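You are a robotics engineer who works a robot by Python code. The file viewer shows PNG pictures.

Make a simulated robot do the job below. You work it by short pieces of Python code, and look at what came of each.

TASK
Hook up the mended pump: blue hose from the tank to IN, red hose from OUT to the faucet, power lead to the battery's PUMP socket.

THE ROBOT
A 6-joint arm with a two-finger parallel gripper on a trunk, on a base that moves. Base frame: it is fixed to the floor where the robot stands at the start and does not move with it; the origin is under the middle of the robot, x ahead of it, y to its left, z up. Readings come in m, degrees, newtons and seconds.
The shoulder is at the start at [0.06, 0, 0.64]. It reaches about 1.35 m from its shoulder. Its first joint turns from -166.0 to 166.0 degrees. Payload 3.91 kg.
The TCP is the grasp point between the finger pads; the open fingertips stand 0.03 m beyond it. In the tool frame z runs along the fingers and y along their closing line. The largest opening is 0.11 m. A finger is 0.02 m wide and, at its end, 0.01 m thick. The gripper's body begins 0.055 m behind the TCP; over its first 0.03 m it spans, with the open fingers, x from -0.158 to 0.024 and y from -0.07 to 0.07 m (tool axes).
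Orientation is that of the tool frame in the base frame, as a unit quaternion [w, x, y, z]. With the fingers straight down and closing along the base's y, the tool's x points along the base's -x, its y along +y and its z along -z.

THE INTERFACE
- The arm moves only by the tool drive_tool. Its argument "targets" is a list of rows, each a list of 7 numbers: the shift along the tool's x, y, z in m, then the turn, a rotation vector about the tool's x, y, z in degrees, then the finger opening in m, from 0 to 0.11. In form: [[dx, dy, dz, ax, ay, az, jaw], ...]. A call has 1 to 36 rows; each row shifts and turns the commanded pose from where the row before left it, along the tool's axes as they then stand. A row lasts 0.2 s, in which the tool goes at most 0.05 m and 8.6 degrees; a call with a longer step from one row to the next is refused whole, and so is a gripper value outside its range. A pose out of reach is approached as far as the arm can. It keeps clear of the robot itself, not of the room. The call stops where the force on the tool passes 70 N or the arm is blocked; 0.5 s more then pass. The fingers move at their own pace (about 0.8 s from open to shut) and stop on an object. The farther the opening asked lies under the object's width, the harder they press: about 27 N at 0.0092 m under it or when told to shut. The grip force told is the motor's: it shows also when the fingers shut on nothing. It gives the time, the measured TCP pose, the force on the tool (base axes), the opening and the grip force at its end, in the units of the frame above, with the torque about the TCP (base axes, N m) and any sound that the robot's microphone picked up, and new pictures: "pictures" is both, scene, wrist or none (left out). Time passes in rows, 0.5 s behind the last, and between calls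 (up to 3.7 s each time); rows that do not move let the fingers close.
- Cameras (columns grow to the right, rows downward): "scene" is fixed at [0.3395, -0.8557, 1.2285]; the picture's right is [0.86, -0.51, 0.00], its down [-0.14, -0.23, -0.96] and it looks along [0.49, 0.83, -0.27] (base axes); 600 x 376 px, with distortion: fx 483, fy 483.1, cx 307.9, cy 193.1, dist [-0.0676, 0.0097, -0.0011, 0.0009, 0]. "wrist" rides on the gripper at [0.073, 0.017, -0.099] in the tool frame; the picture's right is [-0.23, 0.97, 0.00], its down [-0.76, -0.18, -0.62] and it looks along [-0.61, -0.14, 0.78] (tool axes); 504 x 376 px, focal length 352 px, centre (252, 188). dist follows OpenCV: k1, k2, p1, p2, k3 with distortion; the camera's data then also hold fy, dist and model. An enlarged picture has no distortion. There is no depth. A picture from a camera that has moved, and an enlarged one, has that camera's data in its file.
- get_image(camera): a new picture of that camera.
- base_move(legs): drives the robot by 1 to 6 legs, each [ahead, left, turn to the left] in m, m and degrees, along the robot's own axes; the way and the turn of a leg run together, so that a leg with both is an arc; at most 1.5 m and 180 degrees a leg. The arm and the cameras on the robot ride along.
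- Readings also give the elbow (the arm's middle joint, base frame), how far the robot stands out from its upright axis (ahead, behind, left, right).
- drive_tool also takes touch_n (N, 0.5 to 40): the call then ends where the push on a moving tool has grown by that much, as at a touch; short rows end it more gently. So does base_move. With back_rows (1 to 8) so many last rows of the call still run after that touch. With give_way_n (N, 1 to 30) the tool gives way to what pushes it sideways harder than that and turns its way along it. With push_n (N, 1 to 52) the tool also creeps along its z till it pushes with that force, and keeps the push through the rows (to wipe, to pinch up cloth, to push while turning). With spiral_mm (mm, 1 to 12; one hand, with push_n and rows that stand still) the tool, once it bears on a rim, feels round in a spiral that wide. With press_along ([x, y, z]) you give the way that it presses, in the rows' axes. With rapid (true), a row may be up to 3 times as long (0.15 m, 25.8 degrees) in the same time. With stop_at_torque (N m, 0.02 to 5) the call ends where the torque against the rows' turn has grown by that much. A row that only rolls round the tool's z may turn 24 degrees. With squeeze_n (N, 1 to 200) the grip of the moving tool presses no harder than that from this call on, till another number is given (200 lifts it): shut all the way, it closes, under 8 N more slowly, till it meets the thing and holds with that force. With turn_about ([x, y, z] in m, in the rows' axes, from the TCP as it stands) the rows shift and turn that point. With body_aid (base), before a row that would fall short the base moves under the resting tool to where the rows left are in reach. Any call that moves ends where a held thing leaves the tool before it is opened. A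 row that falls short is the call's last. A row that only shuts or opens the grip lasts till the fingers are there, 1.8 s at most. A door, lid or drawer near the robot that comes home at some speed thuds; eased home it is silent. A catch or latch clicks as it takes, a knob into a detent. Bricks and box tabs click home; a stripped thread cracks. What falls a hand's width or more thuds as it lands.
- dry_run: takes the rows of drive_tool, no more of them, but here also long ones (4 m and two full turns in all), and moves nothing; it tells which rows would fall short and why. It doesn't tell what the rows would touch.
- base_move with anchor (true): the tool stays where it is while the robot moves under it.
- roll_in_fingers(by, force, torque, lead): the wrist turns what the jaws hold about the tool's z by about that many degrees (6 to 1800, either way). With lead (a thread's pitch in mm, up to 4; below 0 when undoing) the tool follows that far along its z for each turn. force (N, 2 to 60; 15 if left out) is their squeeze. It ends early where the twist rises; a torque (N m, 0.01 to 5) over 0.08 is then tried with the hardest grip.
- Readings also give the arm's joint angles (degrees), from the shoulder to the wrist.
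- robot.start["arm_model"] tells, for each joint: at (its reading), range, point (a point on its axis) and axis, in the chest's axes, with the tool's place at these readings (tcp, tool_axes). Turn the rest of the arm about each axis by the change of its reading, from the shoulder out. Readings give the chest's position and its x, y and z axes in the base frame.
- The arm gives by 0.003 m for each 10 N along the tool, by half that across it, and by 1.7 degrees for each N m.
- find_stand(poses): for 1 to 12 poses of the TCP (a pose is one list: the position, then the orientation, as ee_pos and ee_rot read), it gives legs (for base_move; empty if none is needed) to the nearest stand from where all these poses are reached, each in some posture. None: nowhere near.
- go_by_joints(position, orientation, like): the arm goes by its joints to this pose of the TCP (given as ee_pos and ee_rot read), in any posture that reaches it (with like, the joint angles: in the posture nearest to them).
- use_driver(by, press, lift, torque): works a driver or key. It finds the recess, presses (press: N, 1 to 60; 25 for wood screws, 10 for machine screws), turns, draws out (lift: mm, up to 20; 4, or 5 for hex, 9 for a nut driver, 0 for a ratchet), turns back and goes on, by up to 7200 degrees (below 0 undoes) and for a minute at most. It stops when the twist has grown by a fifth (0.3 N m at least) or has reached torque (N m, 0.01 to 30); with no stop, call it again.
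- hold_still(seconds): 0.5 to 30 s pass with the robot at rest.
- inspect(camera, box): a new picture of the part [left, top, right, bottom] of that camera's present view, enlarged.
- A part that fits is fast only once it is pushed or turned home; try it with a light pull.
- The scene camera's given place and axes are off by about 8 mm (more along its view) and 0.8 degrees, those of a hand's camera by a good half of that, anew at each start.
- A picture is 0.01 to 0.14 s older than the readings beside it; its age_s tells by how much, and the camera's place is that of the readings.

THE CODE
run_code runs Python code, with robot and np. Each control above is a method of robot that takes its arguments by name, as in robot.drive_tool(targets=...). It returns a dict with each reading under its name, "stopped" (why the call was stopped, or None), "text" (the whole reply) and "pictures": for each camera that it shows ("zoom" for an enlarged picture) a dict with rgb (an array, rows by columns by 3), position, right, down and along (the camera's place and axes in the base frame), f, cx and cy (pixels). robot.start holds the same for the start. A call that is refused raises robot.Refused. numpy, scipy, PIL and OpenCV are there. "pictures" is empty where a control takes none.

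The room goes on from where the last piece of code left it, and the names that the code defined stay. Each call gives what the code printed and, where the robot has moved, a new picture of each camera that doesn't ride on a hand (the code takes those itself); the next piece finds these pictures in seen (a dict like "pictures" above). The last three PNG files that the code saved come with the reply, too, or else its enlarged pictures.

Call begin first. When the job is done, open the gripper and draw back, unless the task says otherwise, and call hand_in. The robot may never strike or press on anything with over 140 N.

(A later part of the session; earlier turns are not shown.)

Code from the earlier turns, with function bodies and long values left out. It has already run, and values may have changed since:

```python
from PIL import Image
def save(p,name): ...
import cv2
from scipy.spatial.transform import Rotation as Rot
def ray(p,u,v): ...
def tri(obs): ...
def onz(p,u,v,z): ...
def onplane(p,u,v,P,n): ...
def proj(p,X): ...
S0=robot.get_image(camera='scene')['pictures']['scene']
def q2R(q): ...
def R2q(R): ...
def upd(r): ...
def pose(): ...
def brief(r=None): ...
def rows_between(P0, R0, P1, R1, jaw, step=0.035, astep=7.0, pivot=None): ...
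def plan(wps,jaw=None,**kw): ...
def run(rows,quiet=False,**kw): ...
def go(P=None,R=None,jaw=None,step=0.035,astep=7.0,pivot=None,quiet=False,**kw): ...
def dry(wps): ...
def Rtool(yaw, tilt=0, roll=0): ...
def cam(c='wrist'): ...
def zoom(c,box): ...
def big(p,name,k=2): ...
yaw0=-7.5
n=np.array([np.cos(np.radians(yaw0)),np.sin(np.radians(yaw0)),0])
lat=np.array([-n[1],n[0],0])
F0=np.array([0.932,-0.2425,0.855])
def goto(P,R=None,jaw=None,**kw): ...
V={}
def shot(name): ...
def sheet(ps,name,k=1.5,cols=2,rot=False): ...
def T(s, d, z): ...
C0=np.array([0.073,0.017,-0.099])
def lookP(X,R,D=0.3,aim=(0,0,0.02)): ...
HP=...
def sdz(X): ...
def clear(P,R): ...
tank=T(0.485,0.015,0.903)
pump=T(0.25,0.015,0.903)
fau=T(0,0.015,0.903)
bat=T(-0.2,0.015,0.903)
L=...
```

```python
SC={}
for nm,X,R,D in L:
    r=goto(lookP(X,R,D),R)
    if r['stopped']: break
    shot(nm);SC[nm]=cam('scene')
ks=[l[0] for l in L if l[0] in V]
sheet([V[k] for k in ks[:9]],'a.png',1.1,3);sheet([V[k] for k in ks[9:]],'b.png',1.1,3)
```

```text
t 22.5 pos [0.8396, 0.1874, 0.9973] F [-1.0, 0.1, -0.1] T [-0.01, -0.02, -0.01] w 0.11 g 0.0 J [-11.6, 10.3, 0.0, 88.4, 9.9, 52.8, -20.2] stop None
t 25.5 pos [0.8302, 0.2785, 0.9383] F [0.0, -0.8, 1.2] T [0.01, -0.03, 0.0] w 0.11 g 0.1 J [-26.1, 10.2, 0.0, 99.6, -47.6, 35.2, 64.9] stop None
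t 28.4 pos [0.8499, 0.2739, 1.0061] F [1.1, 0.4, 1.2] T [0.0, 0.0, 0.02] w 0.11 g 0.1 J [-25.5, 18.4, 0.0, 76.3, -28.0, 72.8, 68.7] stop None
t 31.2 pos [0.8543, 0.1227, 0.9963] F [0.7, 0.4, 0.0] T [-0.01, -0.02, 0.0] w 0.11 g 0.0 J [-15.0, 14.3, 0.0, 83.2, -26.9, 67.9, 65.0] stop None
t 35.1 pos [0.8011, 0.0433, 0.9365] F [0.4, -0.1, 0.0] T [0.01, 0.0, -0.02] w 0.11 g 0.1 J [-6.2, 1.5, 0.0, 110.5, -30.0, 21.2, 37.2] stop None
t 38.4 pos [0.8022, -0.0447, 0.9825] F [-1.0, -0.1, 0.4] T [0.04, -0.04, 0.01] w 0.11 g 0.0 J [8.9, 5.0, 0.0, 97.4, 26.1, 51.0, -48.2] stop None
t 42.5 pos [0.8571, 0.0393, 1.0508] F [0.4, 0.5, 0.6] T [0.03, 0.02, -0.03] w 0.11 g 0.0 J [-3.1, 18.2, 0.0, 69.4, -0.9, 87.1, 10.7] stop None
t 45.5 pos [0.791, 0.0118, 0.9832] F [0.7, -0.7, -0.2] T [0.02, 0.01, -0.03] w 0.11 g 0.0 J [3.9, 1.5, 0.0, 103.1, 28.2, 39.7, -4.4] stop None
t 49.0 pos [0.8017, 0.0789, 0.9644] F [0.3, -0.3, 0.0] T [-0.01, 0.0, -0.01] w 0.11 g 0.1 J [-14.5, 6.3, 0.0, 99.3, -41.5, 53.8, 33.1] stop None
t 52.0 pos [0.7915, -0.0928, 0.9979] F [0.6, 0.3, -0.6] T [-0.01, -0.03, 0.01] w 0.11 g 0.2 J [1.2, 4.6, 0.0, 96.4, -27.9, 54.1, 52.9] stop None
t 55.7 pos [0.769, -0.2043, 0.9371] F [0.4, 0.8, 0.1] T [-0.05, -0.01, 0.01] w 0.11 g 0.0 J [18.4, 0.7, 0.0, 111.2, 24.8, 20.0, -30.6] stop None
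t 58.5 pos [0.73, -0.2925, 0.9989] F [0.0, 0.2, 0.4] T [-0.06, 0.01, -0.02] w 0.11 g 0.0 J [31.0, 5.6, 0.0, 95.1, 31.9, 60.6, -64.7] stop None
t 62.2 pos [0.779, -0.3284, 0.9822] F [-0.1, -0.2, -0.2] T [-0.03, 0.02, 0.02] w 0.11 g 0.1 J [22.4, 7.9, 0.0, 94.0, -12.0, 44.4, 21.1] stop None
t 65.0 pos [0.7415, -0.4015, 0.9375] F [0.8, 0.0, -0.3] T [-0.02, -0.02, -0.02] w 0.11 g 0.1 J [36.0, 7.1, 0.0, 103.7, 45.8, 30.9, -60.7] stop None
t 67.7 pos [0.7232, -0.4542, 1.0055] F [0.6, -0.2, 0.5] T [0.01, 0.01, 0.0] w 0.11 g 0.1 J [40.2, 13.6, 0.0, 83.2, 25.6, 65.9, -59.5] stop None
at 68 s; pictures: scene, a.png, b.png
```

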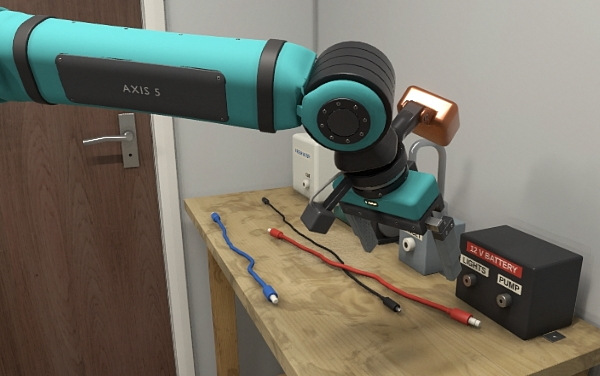

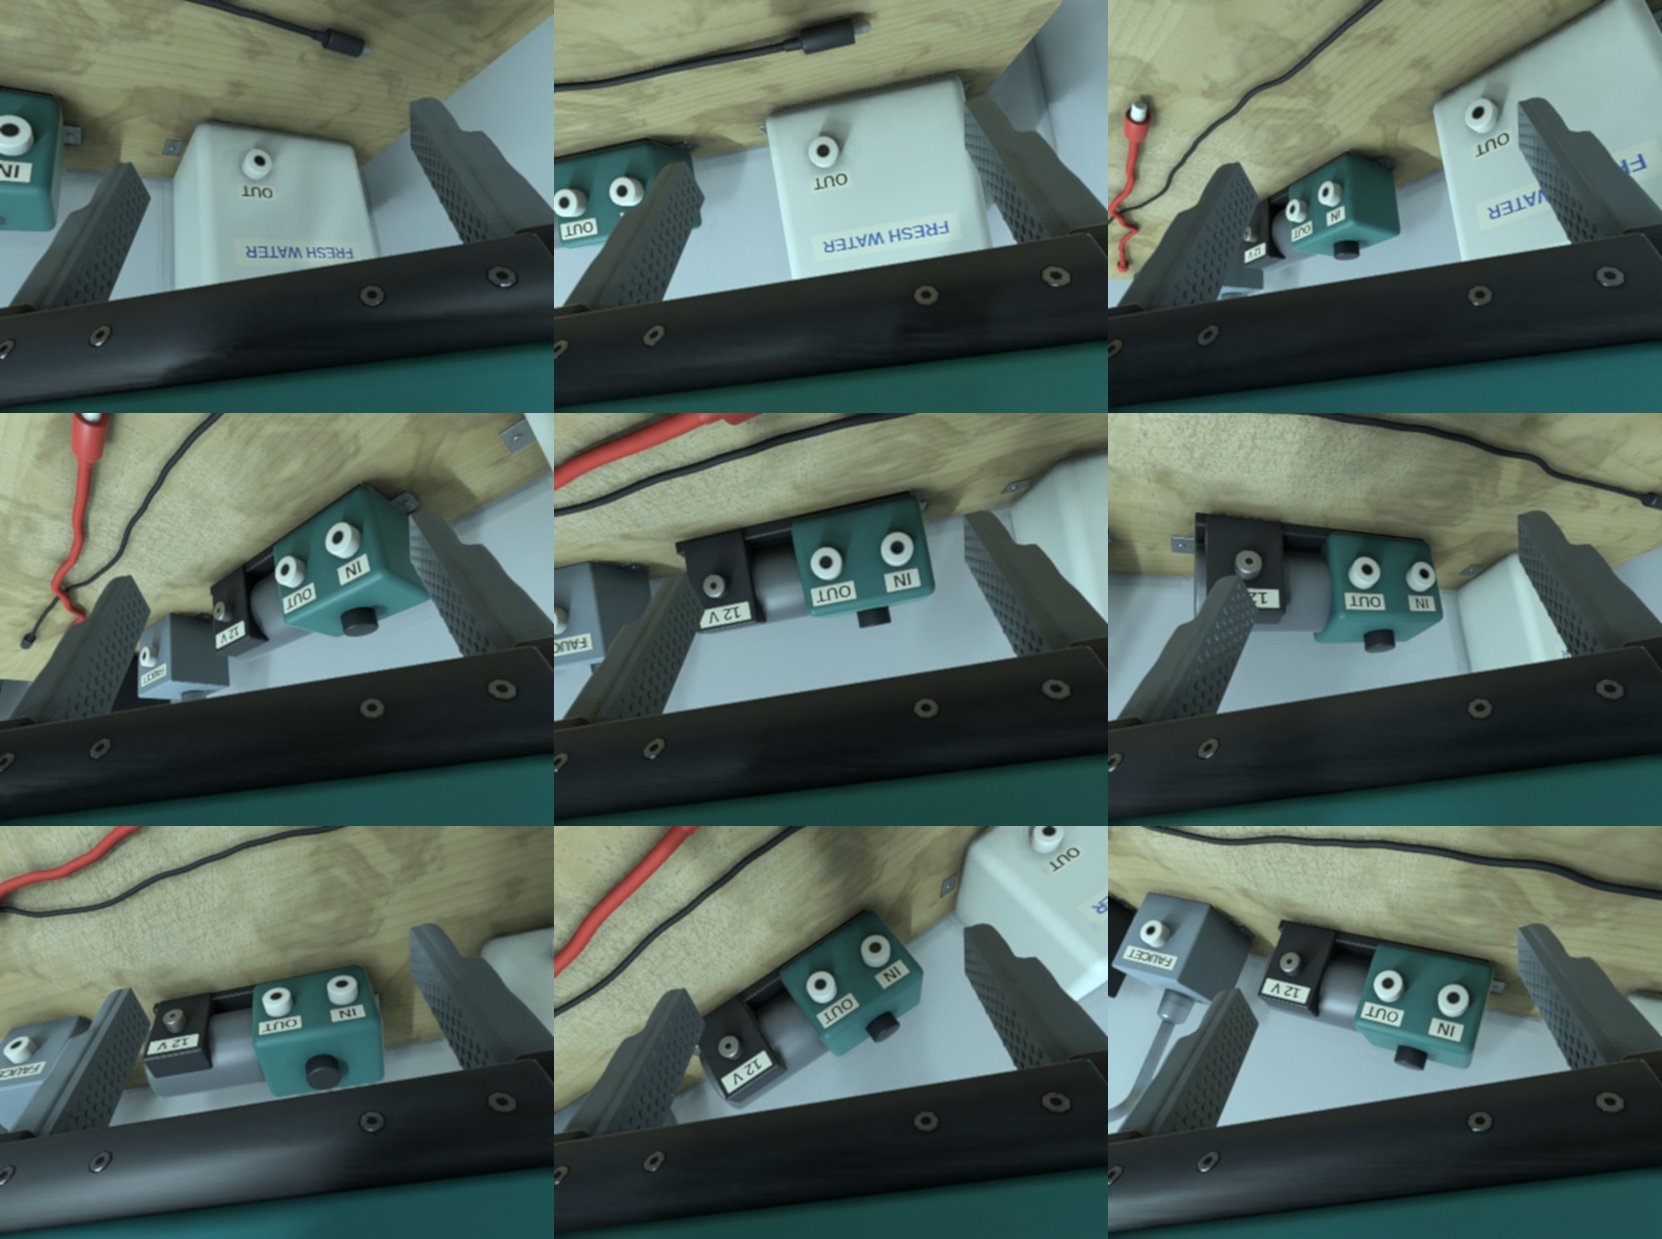

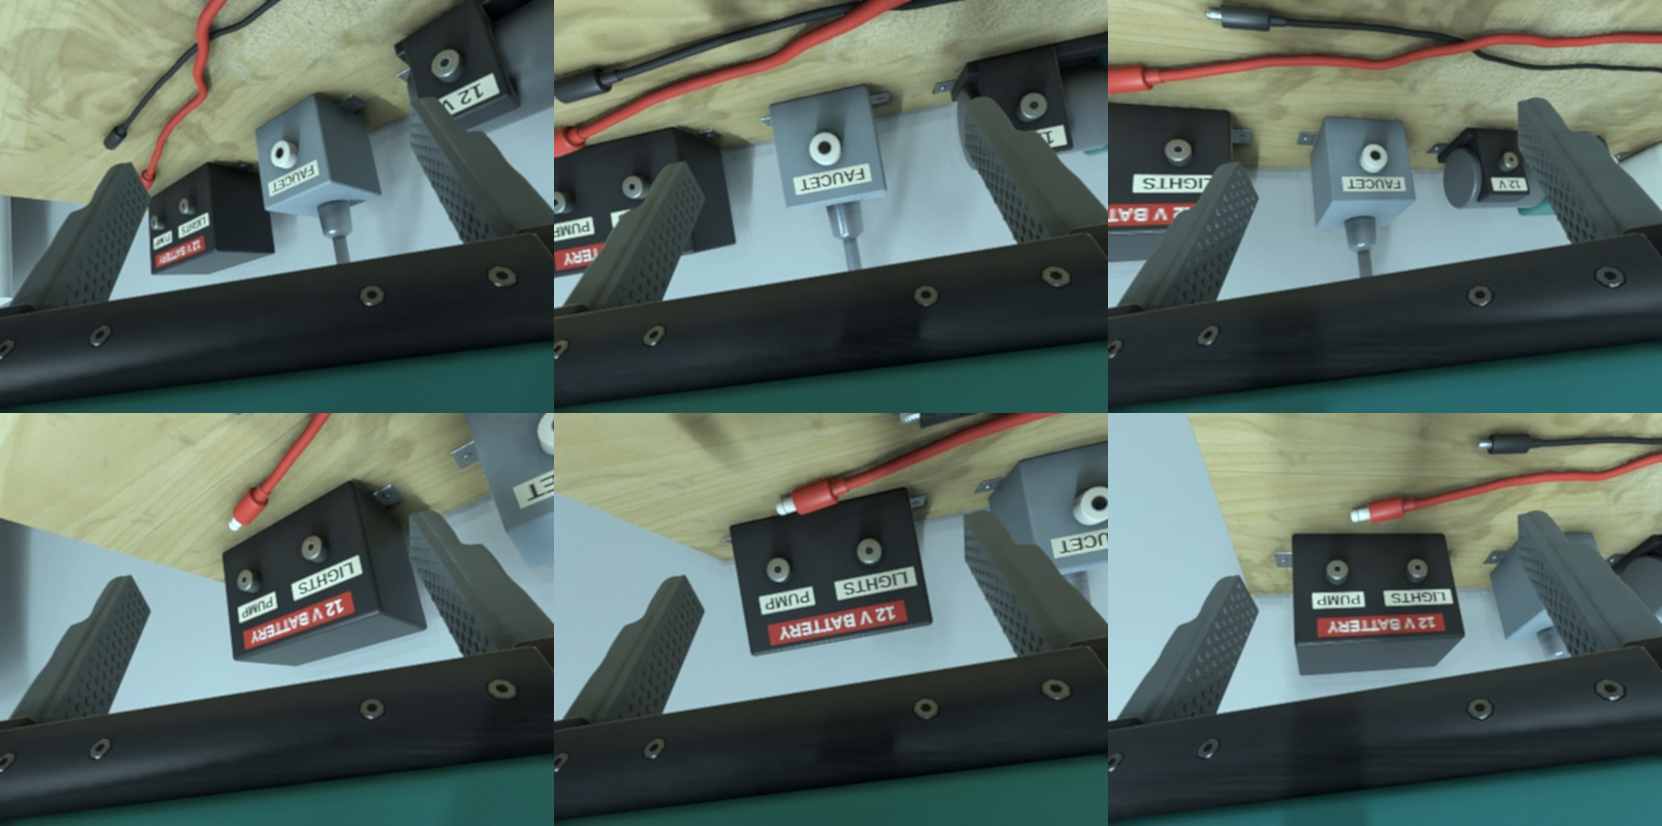

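```python
from scipy.optimize import least_squares
from scipy import ndimage as ndi
raw={'t2':(0,0,1.1,{'tank':(259,160),'IN':(9,130)}),'t3':(554,0,1.1,{'tank':(823,151),'IN':(623,190),'OUT':(567,202)}),'t4':(1108,0,1.1,{'tank':(1478,113),'IN':(1326,192),'OUT':(1292,210)}),
'p2':(0,413,1.1,{'IN':(338,537),'OUT':(285,570),'V':(219,610),'fau':(145,656)}),'p3':(554,413,1.1,{'IN':(897,548),'OUT':(826,562),'V':(713,586)}),'p4':(1108,413,1.1,{'IN':(1424,573),'OUT':(1367,570),'V':(1249,562)}),
'p5':(0,826,1.1,{'IN':(342,985),'OUT':(276,997),'V':(172,1016),'fau':(15,1046)}),'p6':(554,826,1.1,{'IN':(876,947),'OUT':(820,985),'V':(728,1046),'tank':(1049,832)}),'p7':(1108,826,1.1,{'IN':(1453,998),'OUT':(1387,985),'V':(1289,961),'fau':(1151,932)}),
'f2':(0,0,1.1,{'fau':(280,152),'V':(444,62),'lights':(182,204)}),'f3':(554,0,1.1,{'fau':(824,148),'V':(1034,105),'lights':(631,186)}),'f4':(1108,0,1.1,{'fau':(1375,155),'V':(1512,160),'lights':(1178,149)}),
'b2':(0,413,1.1,{'lights':(311,547),'pump':(244,580)}),'b3':(554,413,1.1,{'lights':(869,550),'pump':(777,568),'fau':(1099,503)}),'b4':(1108,413,1.1,{'lights':(1417,567),'pump':(1337,568)}),
'f1':(0,0,1.6,{'fau':(440,226),'lights':(222,268),'V':(673,180)}),'b1':(806,0,1.6,{'pump':(1180,245),'lights':(1299,222),'fau':(1598,165)}),'p1':(0,601,1.6,{'V':(298,857),'OUT':(451,828),'IN':(548,808),'fau':(67,902)}),'t1':(806,601,1.6,{'tank':(1292,796),'IN':(1016,852),'OUT':(934,866)})}
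def hole(p,u,v,rad=8,k=6):
    g=np.asarray(p['rgb']).astype(np.float32).mean(2)
    c=cv2.getRectSubPix(g,(2*rad+1,2*rad+1),(float(u),float(v)))
    c=cv2.resize(c,None,fx=k,fy=k,interpolation=cv2.INTER_CUBIC);m=c.shape[0]//2
    yy,xx=np.mgrid[:c.shape[0],:c.shape[1]];rr=np.hypot(xx-m,yy-m)/k
    i=np.argmin(np.where(rr<2.0,c,1e9));iy,ix=divmod(i,c.shape[1]);lo=c[iy,ix]
    best=None
    ths=np.linspace(lo+2,c.max(),40)
    for th in ths:
        lab,_=ndi.label(c<th);M=lab==lab[iy,ix]
        if M[0].any() or M[-1].any() or M[:,0].any() or M[:,-1].any(): break
        best=th
    if best is None: return None
    th=lo+0.6*(best-lo);lab,_=ndi.label(c<th);M=lab==lab[iy,ix]
    cy,cx=ndi.center_of_mass(M)
    return u+(cx+0.5)/k-0.5-rad,v+(cy+0.5)/k-0.5-rad
OBS=[]
for k,(ox,oy,sc,d) in raw.items():
    for nm,(u,v) in d.items():
        u=(u-ox+0.5)/sc-0.5;v=(v-oy+0.5)/sc-0.5
        h=hole(V[k],u,v)
        if h is None: print('fail',k,nm);continue
        OBS.append((k,nm,h[0],h[1]))
names=['tank','IN','OUT','V','fau','lights','pump']
X0={nm:tri([(V[k],u,v) for k,n_,u,v in OBS if n_==nm]) for nm in names}
for nm in names: print(nm,X0[nm])
def corr(p,c):
    # c: shift(3) and rotvec(3) in the camera's axes, df
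    A=np.array([p['right'],p['down'],p['along']]).T
    U,_,Vt=np.linalg.svd(A);A=U@Vt
    B=A@Rot.from_rotvec(c[3:6]).as_matrix()
    q=dict(p);q['position']=np.array(p['position'])+A@c[:3];q['right'],q['down'],q['along']=B.T
    if len(c)>6: q['f']=p['f']*(1+c[6])
    return q
def res(x,usef=False):
    c=x[:7] if usef else x[:6];X=dict(zip(names,x[7:].reshape(-1,3)));Q={k:corr(V[k],c) for k in raw}
    return np.concatenate([proj(Q[k],X[nm])-(u+0.5,v+0.5) for k,nm,u,v in OBS]+[x[:3]/0.005*0.3,x[3:6]/0.01*0.3,[x[6]*10]])
x0=np.concatenate([np.zeros(7),np.concatenate([X0[nm][0] for nm in names])])
for uf in (True,False):
    s=least_squares(res,x0,args=(uf,),loss='soft_l1',f_scale=0.5,x_scale=0.01);rr=s.fun[:-7].reshape(-1,2)
    print(uf,s.x[:3],np.degrees(s.x[3:6]),s.x[6],'rms',np.sqrt((rr**2).mean()),np.abs(rr).max())
    for nm,X in zip(names,s.x[7:].reshape(-1,3)): print(nm,X,sdz(X))
for o,e in zip(OBS,rr): print(o[0],o[1],e.round(1),end='; ')
```

```text
tank (array([1.0026, 0.2297, 0.8862]), [0.0022, 0.0023, 0.0021, 0.0028, 0.0006])
IN (array([0.9765, 0.0555, 0.8867]), [0.005, 0.0036, 0.002, 0.004, 0.0015, 0.0008, 0.0013, 0.0019, 0.0014, 0.0021, 0.0012])
OUT (array([0.9678, 0.0009, 0.8871]), [0.0041, 0.0018, 0.0034, 0.0009, 0.0012, 0.0007, 0.0017, 0.0014, 0.0018, 0.0018])
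V (array([ 0.9555, -0.093 ,  0.8861]), [0.0034, 0.002, 0.0048, 0.0015, 0.0024, 0.0026, 0.0044, 0.0031, 0.0013, 0.002, 0.0006])
fau (array([ 0.9337, -0.2478,  0.8856]), [0.0034, 0.0029, 0.0036, 0.0033, 0.0019, 0.0025, 0.0024, 0.0006, 0.0032, 0.002])
lights (array([ 0.9074, -0.4082,  0.8874]), [0.001, 0.0021, 0.0039, 0.0028, 0.0017, 0.0009, 0.0021, 0.0029])
pump (array([ 0.8937, -0.4784,  0.8886]), [0.0007, 0.0001, 0.0016, 0.0013])
True [ 0.0033 -0.0017 -0.0077] [-0.01   -0.11    0.1945] -0.003102271963323901 rms 0.5339296058346584 1.2443891385190113
tank [1.0012 0.2351 0.8862] [ 0.4825 -0.0063  0.8862]
IN [0.9743 0.0595 0.8862] [ 0.3049 -0.0025  0.8862]
OUT [0.9661 0.0044 0.8863] [ 0.2492 -0.0016  0.8863]
V [ 0.9529 -0.0889  0.8861] [ 0.1551 -0.0007  0.8861]
fau [ 0.9298 -0.2433  0.8863] [-0.0011  0.0021  0.8863]
lights [ 0.9055 -0.405   0.8865] [-0.1645  0.005   0.8865]
pump [ 0.895  -0.476   0.8863] [-0.2363  0.0062  0.8863]
False [ 0.0034 -0.0016 -0.0086] [-0.0003 -0.127   0.1915] -1.370207415234301e-22 rms 0.534864473688257 1.2495039020112273
tank [1.0013 0.2351 0.8861] [ 0.4825 -0.0064  0.8861]
IN [0.9743 0.0594 0.8862] [ 0.3049 -0.0025  0.8862]
OUT [0.9661 0.0044 0.8863] [ 0.2492 -0.0016  0.8863]
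V [ 0.953  -0.0889  0.8861] [ 0.1551 -0.0008  0.8861]
fau [ 0.9299 -0.2433  0.8863] [-0.001   0.002   0.8863]
lights [ 0.9056 -0.405   0.8865] [-0.1645  0.005   0.8865]
pump [ 0.895  -0.476   0.8863] [-0.2363  0.0062  0.8863]
t2 tank [0.8 0.5]; t2 IN [1.2 0.5]; t3 tank [-0.3 -0.6]; t3 IN [-1.  -0.5]; t3 OUT [-0.8 -0.5]; t4 tank [-0.2  1.2]; t4 IN [-0.2  0.7]; t4 OUT [0.  0.6]; p2 IN [0.3 1. ]; p2 OUT [0.5 0.8]; p2 V [0.9 0.8]; p2 fau [0.8 0.7]; p3 IN [ 0. -0.]; p3 OUT [0.  0.1]; p3 V [-0.2  0. ]; p4 IN [-0.6  0.6]; p4 OUT [-0.5  0.7]; p4 V [-1.2  0.9]; p5 IN [-0.1 -0.9]; p5 OUT [ 0.1 -0.9]; p5 V [ 0.2 -0.2]; p5 fau [ 0.2 -0. ]; p6 IN [-0.1  0.1]; p6 OUT [0.  0.2]; p6 V [0.1 0.7]; p6 tank [-0.3  0. ]; p7 IN [-0.7 -0.1]; p7 OUT [-0.4 -0. ]; p7 V [-0.3  0. ]; p7 fau [-0.6 -0. ]; f2 fau [-0.3 -0.2]; f2 V [-0.  -0.5]; f2 lights [-0.3 -0.2]; f3 fau [ 0.2 -0.3]; f3 V [ 0.5 -0.5]; f3 lights [ 0.4 -0.4]; f4 fau [-0.2  0. ]; f4 V [ 0.2 -0.2]; f4 lights [0.2 0.3]; b2 lights [-0.4  0.1]; b2 pump [-0.3  0.1]; b3 lights [0.1 0.1]; b3 pump [ 0.1 -0.1]; b3 fau [ 0.1 -0.1]; b4 lights [-0.4 -0.6]; b4 pump [-0.4 -0.7]; f1 fau [-0.8  0.1]; f1 lights [-0.7 -0. ]; f1 V [-0.6  0.1]; b1 pump [0.8 1. ]; b1 lights [0.6 1.1]; b1 fau [0.3 1.2]; p1 V [ 0.3 -0.6]; p1 OUT [ 0.4 -1. ]; p1 IN [ 0.3 -1.1]; p1 fau [ 0.1 -0.4]; t1 tank [ 0.7 -0.3]; t1 IN [ 0.6 -0.6]; t1 OUT [ 0.8 -0.5];
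at 68 s; pictures: none, as the robot has not moved
```

```python
CW=s.x[:6].copy();SOCK=dict(zip(names,s.x[7:].reshape(-1,3).copy()))
p=V['p3'];q=corr(p,CW);P,R=p['P'],p['R']
print('cam in tool',R.T@(q['position']-P),R.T@(p['position']-P))
for c in [(0.01,-0.055,0.03),(-0.01,-0.055,0.03),(0.01,0.055,0.03),(-0.01,0.055,0.03)]:
    print(c,proj(q,P+R@np.array(c)),proj(p,P+R@np.array(c)))
# table height by SIFT
sift=cv2.SIFT_create(contrastThreshold=0.01)
def feats(p):
    im=np.asarray(p['rgb']).astype(np.uint8);g=cv2.resize(cv2.cvtColor(im,cv2.COLOR_RGB2GRAY),None,fx=2,fy=2,interpolation=cv2.INTER_CUBIC)
    f=im.astype(int);m=((f[...,1]-f[...,2]>18)&(f[...,0]-f[...,2]>10)&(abs(f[...,0]-f[...,1])<25)).astype(np.uint8)
    m=cv2.erode(cv2.resize(m,None,fx=2,fy=2),np.ones((9,9),np.uint8))
    k,d=sift.detectAndCompute(g,m);return np.array([((a.pt[0]+.5)/2,(a.pt[1]+.5)/2) for a in k]),d
FE={k:feats(V[k]) for k in raw}
pts=[];ks=list(raw)
for i,a in enumerate(ks):
    for b in ks[i+1:]:
        if FE[a][1] is None or FE[b][1] is None or len(FE[b][1])<2: continue
        qa,qb=corr(V[a],CW),corr(V[b],CW)
        for m,m2 in cv2.BFMatcher().knnMatch(FE[a][1],FE[b][1],k=2):
            if m.distance<0.7*m2.distance:
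                X,e=tri([(qa,*FE[a][0][m.queryIdx]),(qb,*FE[b][0][m.trainIdx])])
                da=X-qa['position'];db=X-qb['position'];ang=np.degrees(np.arccos(da@db/np.linalg.norm(da)/np.linalg.norm(db)))
                if e[0]<0.001 and ang>15 and 0.8<X[2]<0.9: pts.append(X)
pts=np.array(pts);print(len(pts),np.percentile(pts[:,2],[10,25,50,75,90]))
big(V['p3'],'a.png',3)
```

```text
cam in tool [ 0.0784  0.022  -0.102 ] [ 0.0728  0.0171 -0.0963]
(0.01, -0.055, 0.03) [118.2675 151.4452] [117.8812 144.8852]
(-0.01, -0.055, 0.03) [137.6295 186.0311] [138.1671 181.8984]
(0.01, 0.055, 0.03) [372.5682  97.1044] [389.0402  87.2838]
(-0.01, 0.055, 0.03) [373.6859 139.6125] [388.6336 133.1708]
1072 [0.8362 0.8374 0.8386 0.8393 0.8397]
at 68 s; pictures: a.png
```

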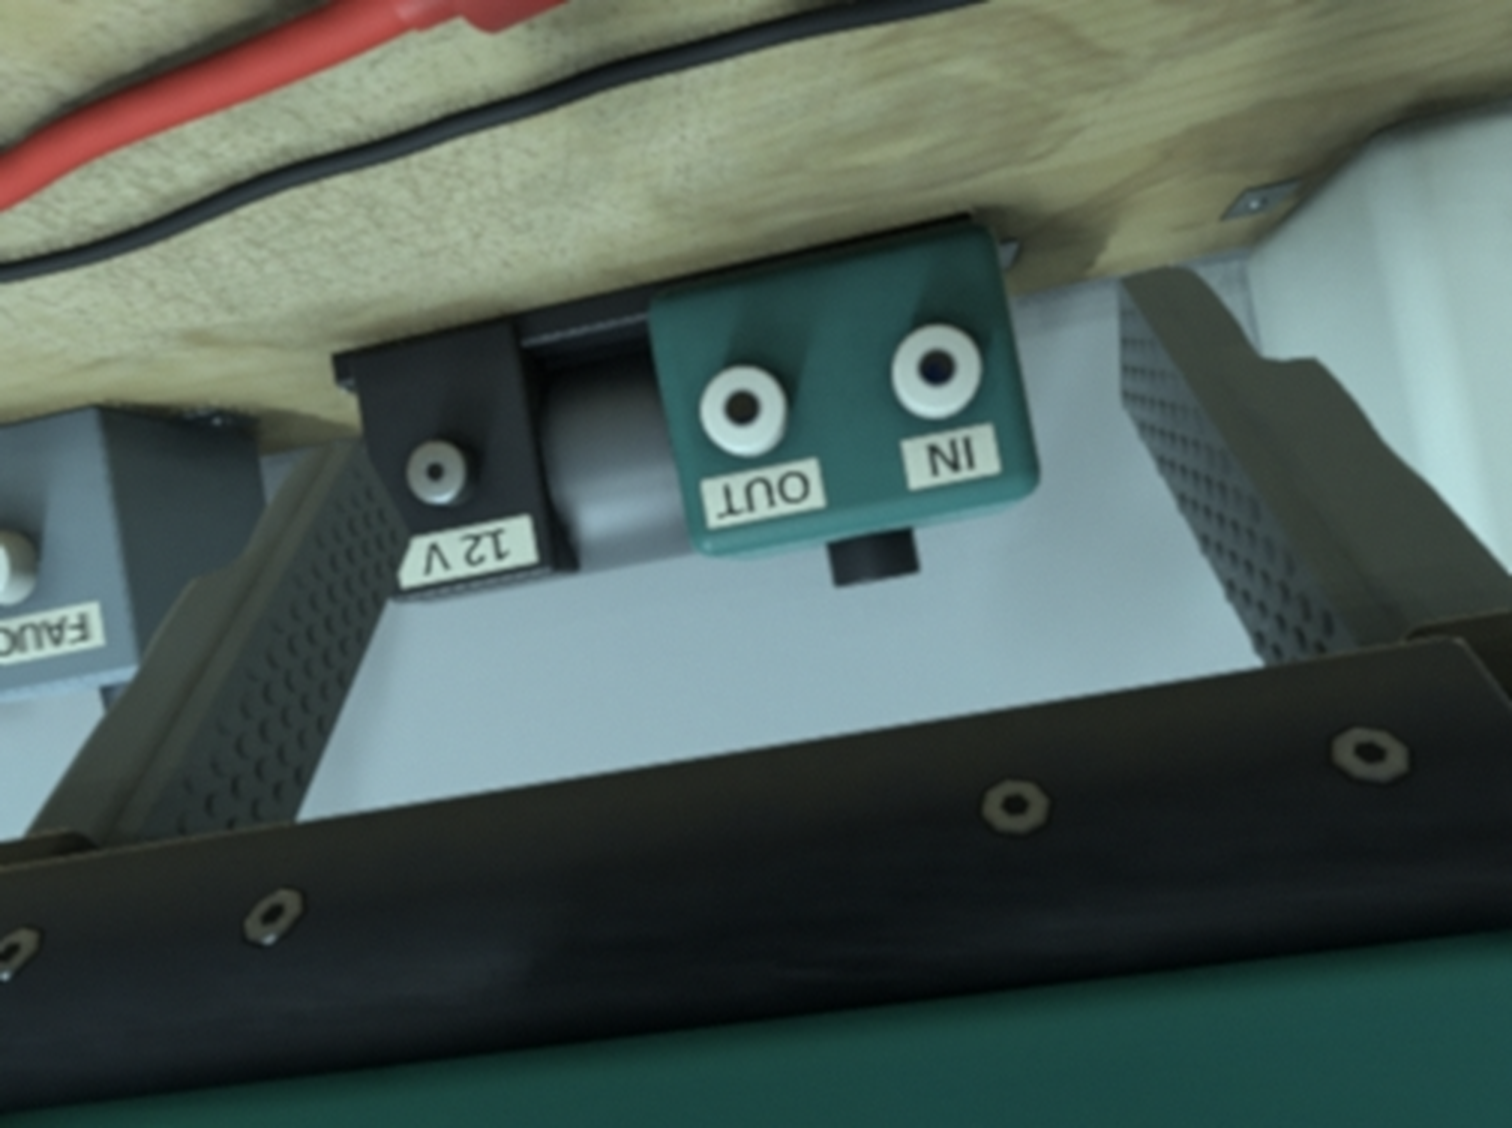

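```python
for k in raw:
    p=V[k];A=np.array([p['right'],p['down'],p['along']]).T
    print(k,p['R'].T@(p['position']-p['P']),p['R'].T@A[:,2],p['R'].T@A[:,0])
r=robot.get_image(camera='wrist');print(r.keys(),r['text'])
r=upd(robot.hold_still(seconds=0.5));print(r['text'])
```

```text
t2 [ 0.073   0.0169 -0.0974] [-0.6066 -0.1433  0.782 ] [-0.2275  0.9738  0.0019]
t3 [ 0.073   0.0179 -0.0971] [-0.6063 -0.1424  0.7824] [-0.2277  0.9738  0.0006]
t4 [ 0.0738  0.018  -0.0986] [-0.6064 -0.143   0.7822] [-0.2277  0.9737  0.0015]
p2 [ 0.0741  0.0172 -0.0973] [-0.6058 -0.1423  0.7829] [-0.2271  0.9739  0.0014]
p3 [ 0.0728  0.0171 -0.0963] [-0.6065 -0.1415  0.7824] [-0.2275  0.9738 -0.0001]
p4 [ 0.0731  0.0162 -0.0979] [-0.6067 -0.1391  0.7826] [-0.2253  0.9743 -0.0016]
p5 [ 0.073   0.0169 -0.0981] [-0.6065 -0.1412  0.7825] [-0.2283  0.9736 -0.0012]
p6 [ 0.0723  0.0176 -0.0971] [-0.6075 -0.1423  0.7814] [-0.2287  0.9735 -0.0005]
p7 [ 0.0726  0.0169 -0.0998] [-0.6058 -0.1394  0.7834] [-0.2262  0.9741 -0.0017]
f2 [ 0.073   0.0175 -0.0977] [-0.6069 -0.1393  0.7825] [-0.2246  0.9744 -0.0007]
f3 [ 0.0741  0.017  -0.0988] [-0.6079 -0.1403  0.7815] [-0.226   0.9741 -0.0009]
f4 [ 0.0734  0.017  -0.0975] [-0.6083 -0.1412  0.7812] [-0.2265  0.974  -0.0003]
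b2 [ 0.0727  0.0183 -0.0984] [-0.6075 -0.1416  0.7817] [-0.2278  0.9737 -0.0006]
b3 [ 0.0729  0.0173 -0.097 ] [-0.6063 -0.1427  0.7823] [-0.2265  0.974   0.0019]
b4 [ 0.071   0.0176 -0.0985] [-0.6052 -0.1417  0.7833] [-0.2276  0.9737  0.0004]
f1 [ 0.0724  0.018  -0.098 ] [-0.6063 -0.1405  0.7828] [-0.2257  0.9742  0.    ]
b1 [ 0.0724  0.0178 -0.0981] [-0.605  -0.1423  0.7834] [-0.228   0.9737  0.0008]
p1 [ 0.0715  0.0175 -0.0978] [-0.6061 -0.1443  0.7821] [-0.2285  0.9735  0.0025]
t1 [ 0.0732  0.0165 -0.098 ] [-0.6063 -0.1422  0.7824] [-0.2291  0.9734 -0.0006]
dict_keys(['stopped', 'text', 'taken', 'pictures']) taken
t: 68.2
ee_pos: [0.7249, -0.4531, 1.0062]
ee_rot: [0.257, -0.104, 0.961, 0.027]
ft_force: [-0.7, 0.2, -0.5]
mean force: [-0.38, -0.08, -0.16]
wrist_torque: [-0.03, 0.0, 0.01]
width: 0.11
gripper_force: 0.0
joint angles: [40.1, 13.6, 0.0, 83.1, 25.5, 66.0, -59.4]
elbow: [0.2005, -0.1198, 1.2061]
robot x, y, heading: [-0.005, -0.0001, 0.2]
stands out: [0.831, 0.305, 0.305, 0.547]
chest position: [0.0635, -0.0014, 0.638]
chest axes: [[1.0, 0.0, -0.0035], [0.0, 1.0, 0.0021], [0.0035, -0.0021, 1.0]]
at 68 s; pictures: scene
```

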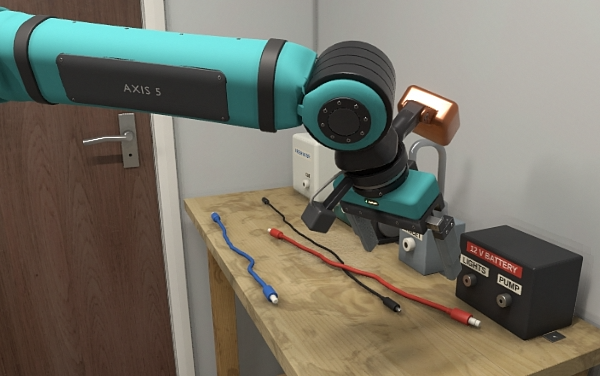

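```python
for i in range(3):
    run([[0,0,0,0,0,0,0.11]]*2);p=cam();P,R=pose();print(R.T@(p['position']-P))
for i in range(3):
    run([[0,0.01,0,0,0,0,0.11],[0,-0.01,0,0,0,0,0.11]]);p=cam();P,R=pose();print(R.T@(p['position']-P))
    brief(upd(robot.hold_still(seconds=0.5)));p=cam();P,R=pose();print(R.T@(p['position']-P))
yaw0=-8.5
n=np.array([np.cos(np.radians(yaw0)),np.sin(np.radians(yaw0)),0]);lat=np.array([-n[1],n[0],0]);F0=SOCK['fau'].copy();ZT=0.8385
for k in names: print(k,sdz(SOCK[k]),proj(S0,SOCK[k])*3)
```

```text
t 68.7 pos [0.725, -0.453, 1.0062] F [0.2, -0.6, -0.3] T [0.0, 0.0, -0.03] w 0.11 g 0.0 J [40.1, 13.6, 0.0, 83.1, 25.5, 66.0, -59.4] stop None
[ 0.073   0.0156 -0.0978]
t 69.2 pos [0.7249, -0.453, 1.0062] F [0.5, 0.6, -0.6] T [0.0, 0.0, 0.0] w 0.11 g 0.1 J [40.1, 13.6, 0.0, 83.1, 25.5, 66.0, -59.4] stop None
[ 0.0729  0.0156 -0.0977]
t 69.7 pos [0.725, -0.453, 1.0062] F [-0.2, -0.1, -0.1] T [0.0, -0.04, -0.02] w 0.11 g 0.0 J [40.1, 13.6, 0.0, 83.1, 25.5, 66.0, -59.4] stop None
[ 0.073   0.0156 -0.0978]
t 70.7 pos [0.7243, -0.4528, 1.0077] F [0.0, 0.3, -0.2] T [0.0, 0.01, -0.01] w 0.11 g 0.1 J [40.0, 13.6, 0.0, 83.0, 25.5, 66.0, -59.3] stop None
[ 0.0721  0.0167 -0.098 ]
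t 71.2 pos [0.7244, -0.4529, 1.0075] F [-0.2, 0.9, -1.0] T [0.02, -0.02, 0.03] w 0.11 g 0.1 J [40.0, 13.6, 0.0, 83.0, 25.5, 66.0, -59.3] stop None
[ 0.0721  0.0166 -0.098 ]
t 72.1 pos [0.7255, -0.4529, 1.0074] F [-0.3, -0.9, 0.3] T [0.03, 0.0, 0.0] w 0.11 g 0.0 J [40.0, 13.6, 0.0, 82.9, 25.5, 66.1, -59.2] stop None
[ 0.0725  0.0176 -0.0973]
t 72.6 pos [0.7255, -0.4529, 1.0075] F [-0.3, 0.8, 0.6] T [0.0, 0.01, -0.03] w 0.11 g 0.0 J [40.0, 13.6, 0.0, 82.9, 25.5, 66.0, -59.2] stop None
[ 0.0725  0.0176 -0.0973]
t 73.6 pos [0.7254, -0.4528, 1.0084] F [-0.3, -0.2, 0.3] T [-0.01, 0.01, -0.02] w 0.11 g 0.0 J [40.0, 13.6, 0.0, 82.9, 25.5, 66.1, -59.2] stop None
[ 0.0729  0.0182 -0.0976]
t 74.1 pos [0.7256, -0.4532, 1.0083] F [0.2, -0.2, 0.3] T [0.01, -0.03, 0.0] w 0.11 g 0.0 J [40.0, 13.6, 0.0, 82.9, 25.5, 66.1, -59.2] stop None
[ 0.0729  0.0183 -0.0976]
tank [0.4836 0.     0.8861] [933.7012 570.3277]
IN [0.306  0.0008 0.8862] [1018.3714  623.3997]
OUT [0.2503 0.0007 0.8863] [1050.1798  643.0852]
V [ 0.1561 -0.0001  0.8861] [1111.7819  680.7717]
fau [0.     0.     0.8863] [1236.8161  758.1218]
lights [-0.1635  0.0001  0.8865] [1415.708   868.8006]
pump [-0.2353  0.0001  0.8863] [1516.8309  931.6917]
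at 74 s; pictures: scene
```

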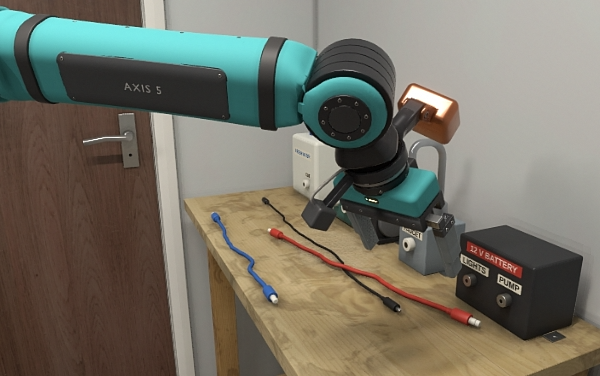

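```python
def cshot(name=None):
    p=cam();q=corr(p,CW);q['P'],q['R']=pose()
    if name: V[name]=q
    return q
def handmask(jaw):
    m=np.ones((376,504),np.uint8)
    cv2.fillPoly(m,[np.array([(0,278),(504,205),(504,376),(0,376)])],0)
    if jaw>0.1:
        cv2.fillPoly(m,[np.array([(0,275),(55,190),(100,143),(122,143),(141,180),(104,270),(0,290)])],0)
        cv2.fillPoly(m,[np.array([(369,88),(400,85),(425,115),(445,117),(504,185),(504,220),(415,228),(369,133)])],0)
    else: cv2.fillPoly(m,[np.array([(200,105),(320,90),(420,230),(150,270)])],0)
    return m
def ortho(ps,name,z=None,srange=(-0.36,0.68),drange=(-0.06,0.42),res=0.0007,grid=0.05,jaw=0.11):
    z=ZT+0.007 if z is None else z
    ss=np.arange(srange[1],srange[0],-res);dd=np.arange(drange[0],drange[1],res)
    Sg,Dg=np.meshgrid(ss,dd);X=F0[None,None]+Sg[...,None]*lat-Dg[...,None]*n;X[...,2]=z
    out=np.zeros(X.shape,np.uint8);best=np.zeros(X.shape[:2]);m=handmask(jaw)
    for p in ps:
        q=X-p['position'];zz=q@p['along'];u=p['cx']+p['f']*(q@p['right'])/zz-.5;v=p['cy']+p['f']*(q@p['down'])/zz-.5
        u=u.astype(np.float32);v=v.astype(np.float32)
        ok=(zz>0)&(cv2.remap(m,u,v,cv2.INTER_NEAREST,borderValue=0)>0)
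        w=ok*(-q[...,2])/np.linalg.norm(q,axis=2)**2
        im=cv2.remap(np.asarray(p['rgb']).astype(np.uint8),u,v,cv2.INTER_CUBIC)
        sel=w>best;out[sel]=im[sel];best[sel]=w[sel]
    out=np.ascontiguousarray(out)
    for s_ in np.arange(np.ceil(srange[0]/grid)*grid,srange[1],grid):
        x=int(round((srange[1]-s_)/res));cv2.line(out,(x,0),(x,8),(255,255,0),1);cv2.putText(out,'%.2f'%s_,(x-15,22),0,0.4,(255,255,0),1)
        for d_ in np.arange(np.ceil(drange[0]/grid)*grid,drange[1],grid):
            y=int(round((d_-drange[0])/res));cv2.drawMarker(out,(x,y),(255,0,255),0,5);cv2.putText(out,'%.2f'%d_,(2,y+4),0,0.4,(255,255,0),1)
    Image.fromarray(out).save(name);return out
Rs=Rtool(yaw0,-12)
go(T(-0.2,0.25,1.1),Rtool(yaw0,10))
SCAN=[]
for s_,d_ in [(-0.18,0.27),(0.0,0.27),(0.17,0.27),(0.34,0.27),(0.5,0.27)]:
    go(T(s_,d_,1.08),Rs);SCAN.append(cshot())
ortho(SCAN,'a.png');sheet(SCAN,'b.png',1,3)
```

```text
t 75.8 pos [0.6505, -0.4038, 1.0985] F [-0.3, -0.1, -0.3] T [-0.02, 0.0, -0.03] w 0.11 g 0.1 J [35.9, 8.9, 0.0, 77.1, 5.0, 85.2, -27.7] stop None
t 77.3 pos [0.6371, -0.3811, 1.0795] F [0.4, 0.2, 0.5] T [0.01, 0.04, 0.0] w 0.11 g 0.1 J [32.1, 13.3, 0.0, 73.4, -4.8, 103.8, -24.2] stop None
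t 79.2 pos [0.6647, -0.2045, 1.0776] F [0.2, -0.9, -0.2] T [-0.02, -0.01, -0.02] w 0.11 g 0.1 J [18.0, 8.4, 0.0, 79.9, -2.2, 103.7, -9.7] stop None
t 80.7 pos [0.687, -0.0334, 1.0818] F [0.4, 0.7, -0.4] T [-0.01, 0.0, 0.03] w 0.11 g 0.1 J [3.5, 7.1, 0.0, 81.1, 1.1, 103.5, 5.2] stop None
t 83.0 pos [0.7145, 0.1316, 1.0815] F [-0.4, -0.1, 0.1] T [0.0, 0.0, -0.04] w 0.11 g 0.1 J [-10.1, 10.9, 0.0, 76.3, 4.1, 103.7, 19.3] stop None
t 84.7 pos [0.7329, 0.2933, 1.081] F [0.7, 0.4, -0.7] T [0.02, 0.0, 0.02] w 0.11 g 0.0 J [-22.0, 17.8, 0.0, 67.1, 6.0, 105.2, 31.2] stop None
at 85 s; pictures: scene, a.png, b.png
```

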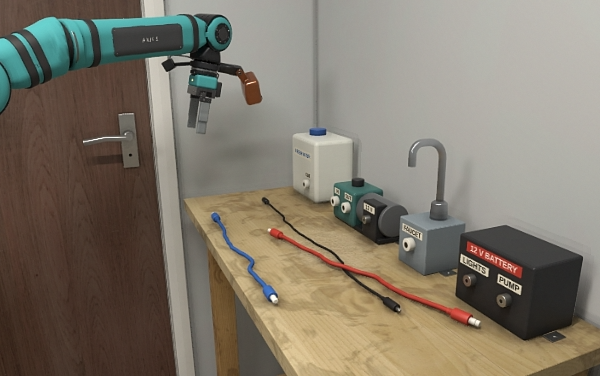

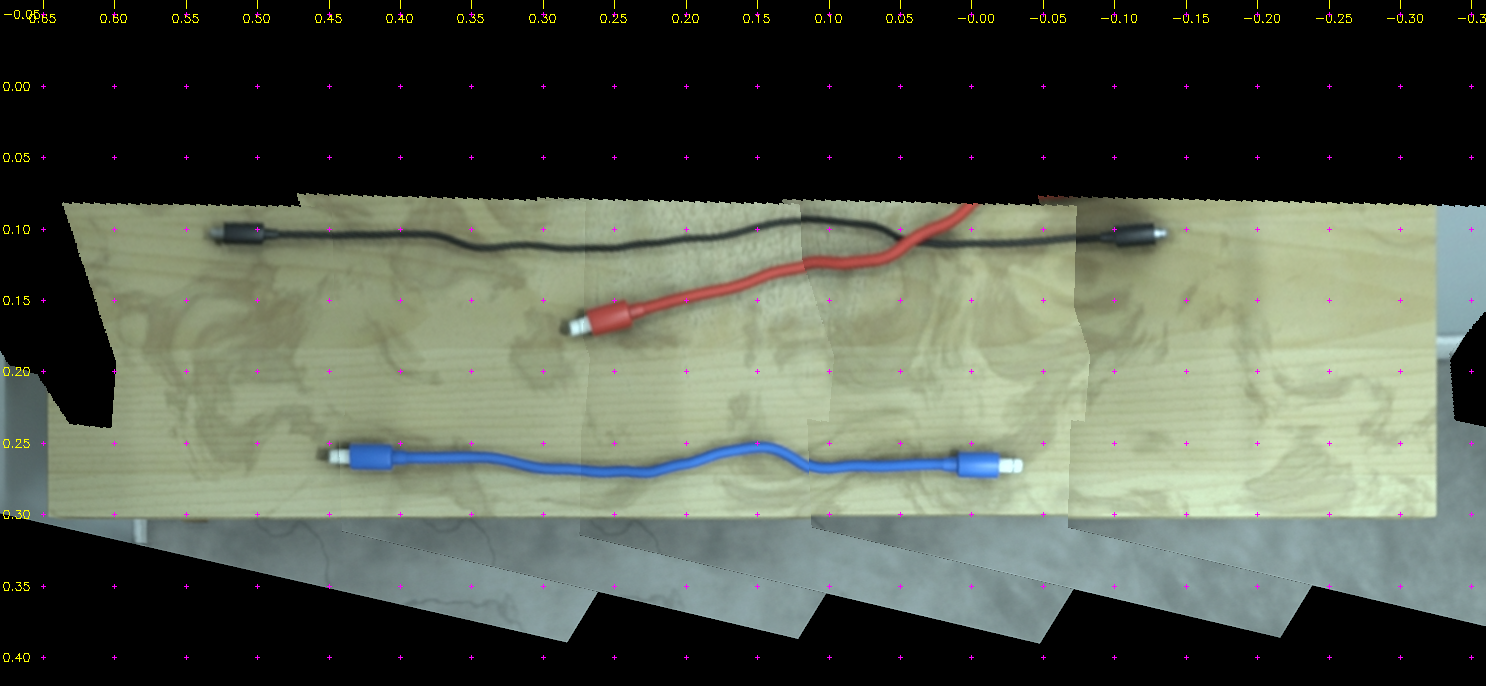

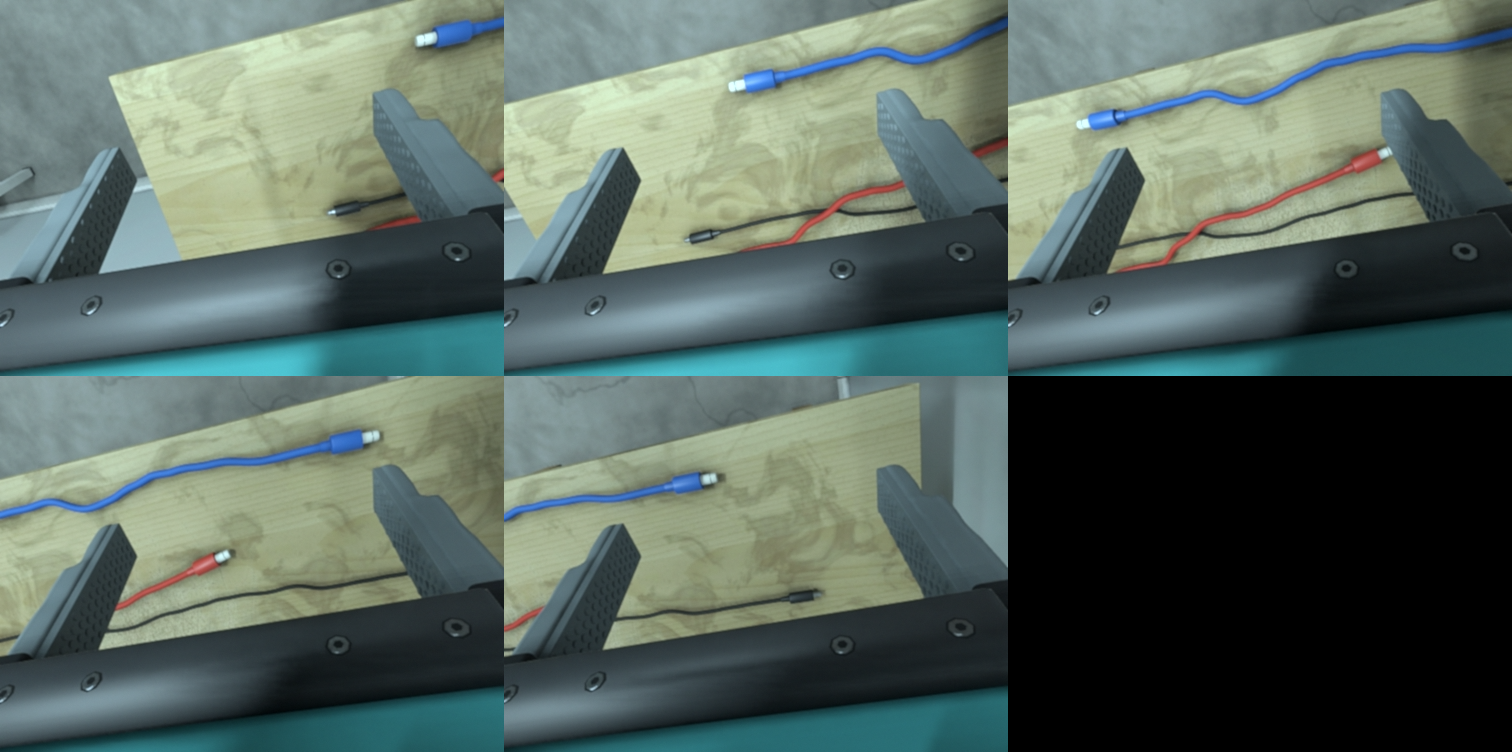

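```python
ZS=[];obsS=[]
approx={'tank':(914,552),'IN':(1000,603),'OUT':(1034,623),'V':(1094,659),'fau':(1220,735),'lights':(1402,841),'pump':(1505,903)}
for k,(u,v) in approx.items():
    u/=3;v/=3
    z=zoom('scene',[u-50,v-31,u+50,v+32]);o,d=ray(S0,u,v);uu,vv=proj(z,o+d)
    h=hole(z,uu,vv,rad=25,k=2);print(k,uu,vv,h,z['f'],z['rgb'].shape)
    im=z['rgb'].copy();cv2.drawMarker(im,(int(round(h[0])),int(round(h[1]))),(0,255,0),0,7);ZS.append(im[int(vv)-100:int(vv)+100,int(uu)-100:int(uu)+100]);obsS.append((z,SOCK[k],h[0]+.5,h[1]+.5))
sheet(ZS,'a.png',2,4)
Zb=zoom('scene',[180,180,330,320]);big(Zb,'b.png',2)
Zh=zoom('scene',[150,30,290,150]);big(Zh,'c.png',2);print(pose())
```

```text
tank 303.90650166218165 184.76521968031233 (np.float64(298.0722177585061), np.float64(186.57605618221348)) 2885.0 (377, 600, 3)
IN 301.4532487533045 184.85129035646847 (np.float64(296.54870329875905), np.float64(187.36391661909474)) 2881.1 (377, 600, 3)
OUT 303.212560681538 188.8531972366692 (np.float64(294.81995259227716), np.float64(189.9002683663763)) 2881.1 (377, 600, 3)
V 302.94773976473124 188.56472962292304 (np.float64(303.19773976473124), np.float64(186.81472962292304)) 2873.3 (377, 600, 3)
fau 302.1575592940307 184.10740783283322 (np.float64(297.32065288554753), np.float64(183.50540230032976)) 2854.0 (377, 600, 3)
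lights 299.10182519998364 185.40414009425115 (np.float64(293.80691264036517), np.float64(187.846111477399)) 2808.7 (377, 600, 3)
pump 300.4128225082784 183.2738194173262 (np.float64(295.19597167954913), np.float64(183.97317485010706)) 2768.4 (377, 600, 3)
(array([0.7329, 0.2933, 1.081 ]), array([[-0.9687,  0.1421, -0.2036],
       [ 0.1397,  0.9898,  0.0265],
       [ 0.2053, -0.0027, -0.9787]]))
at 85 s; pictures: a.png, b.png, c.png
```

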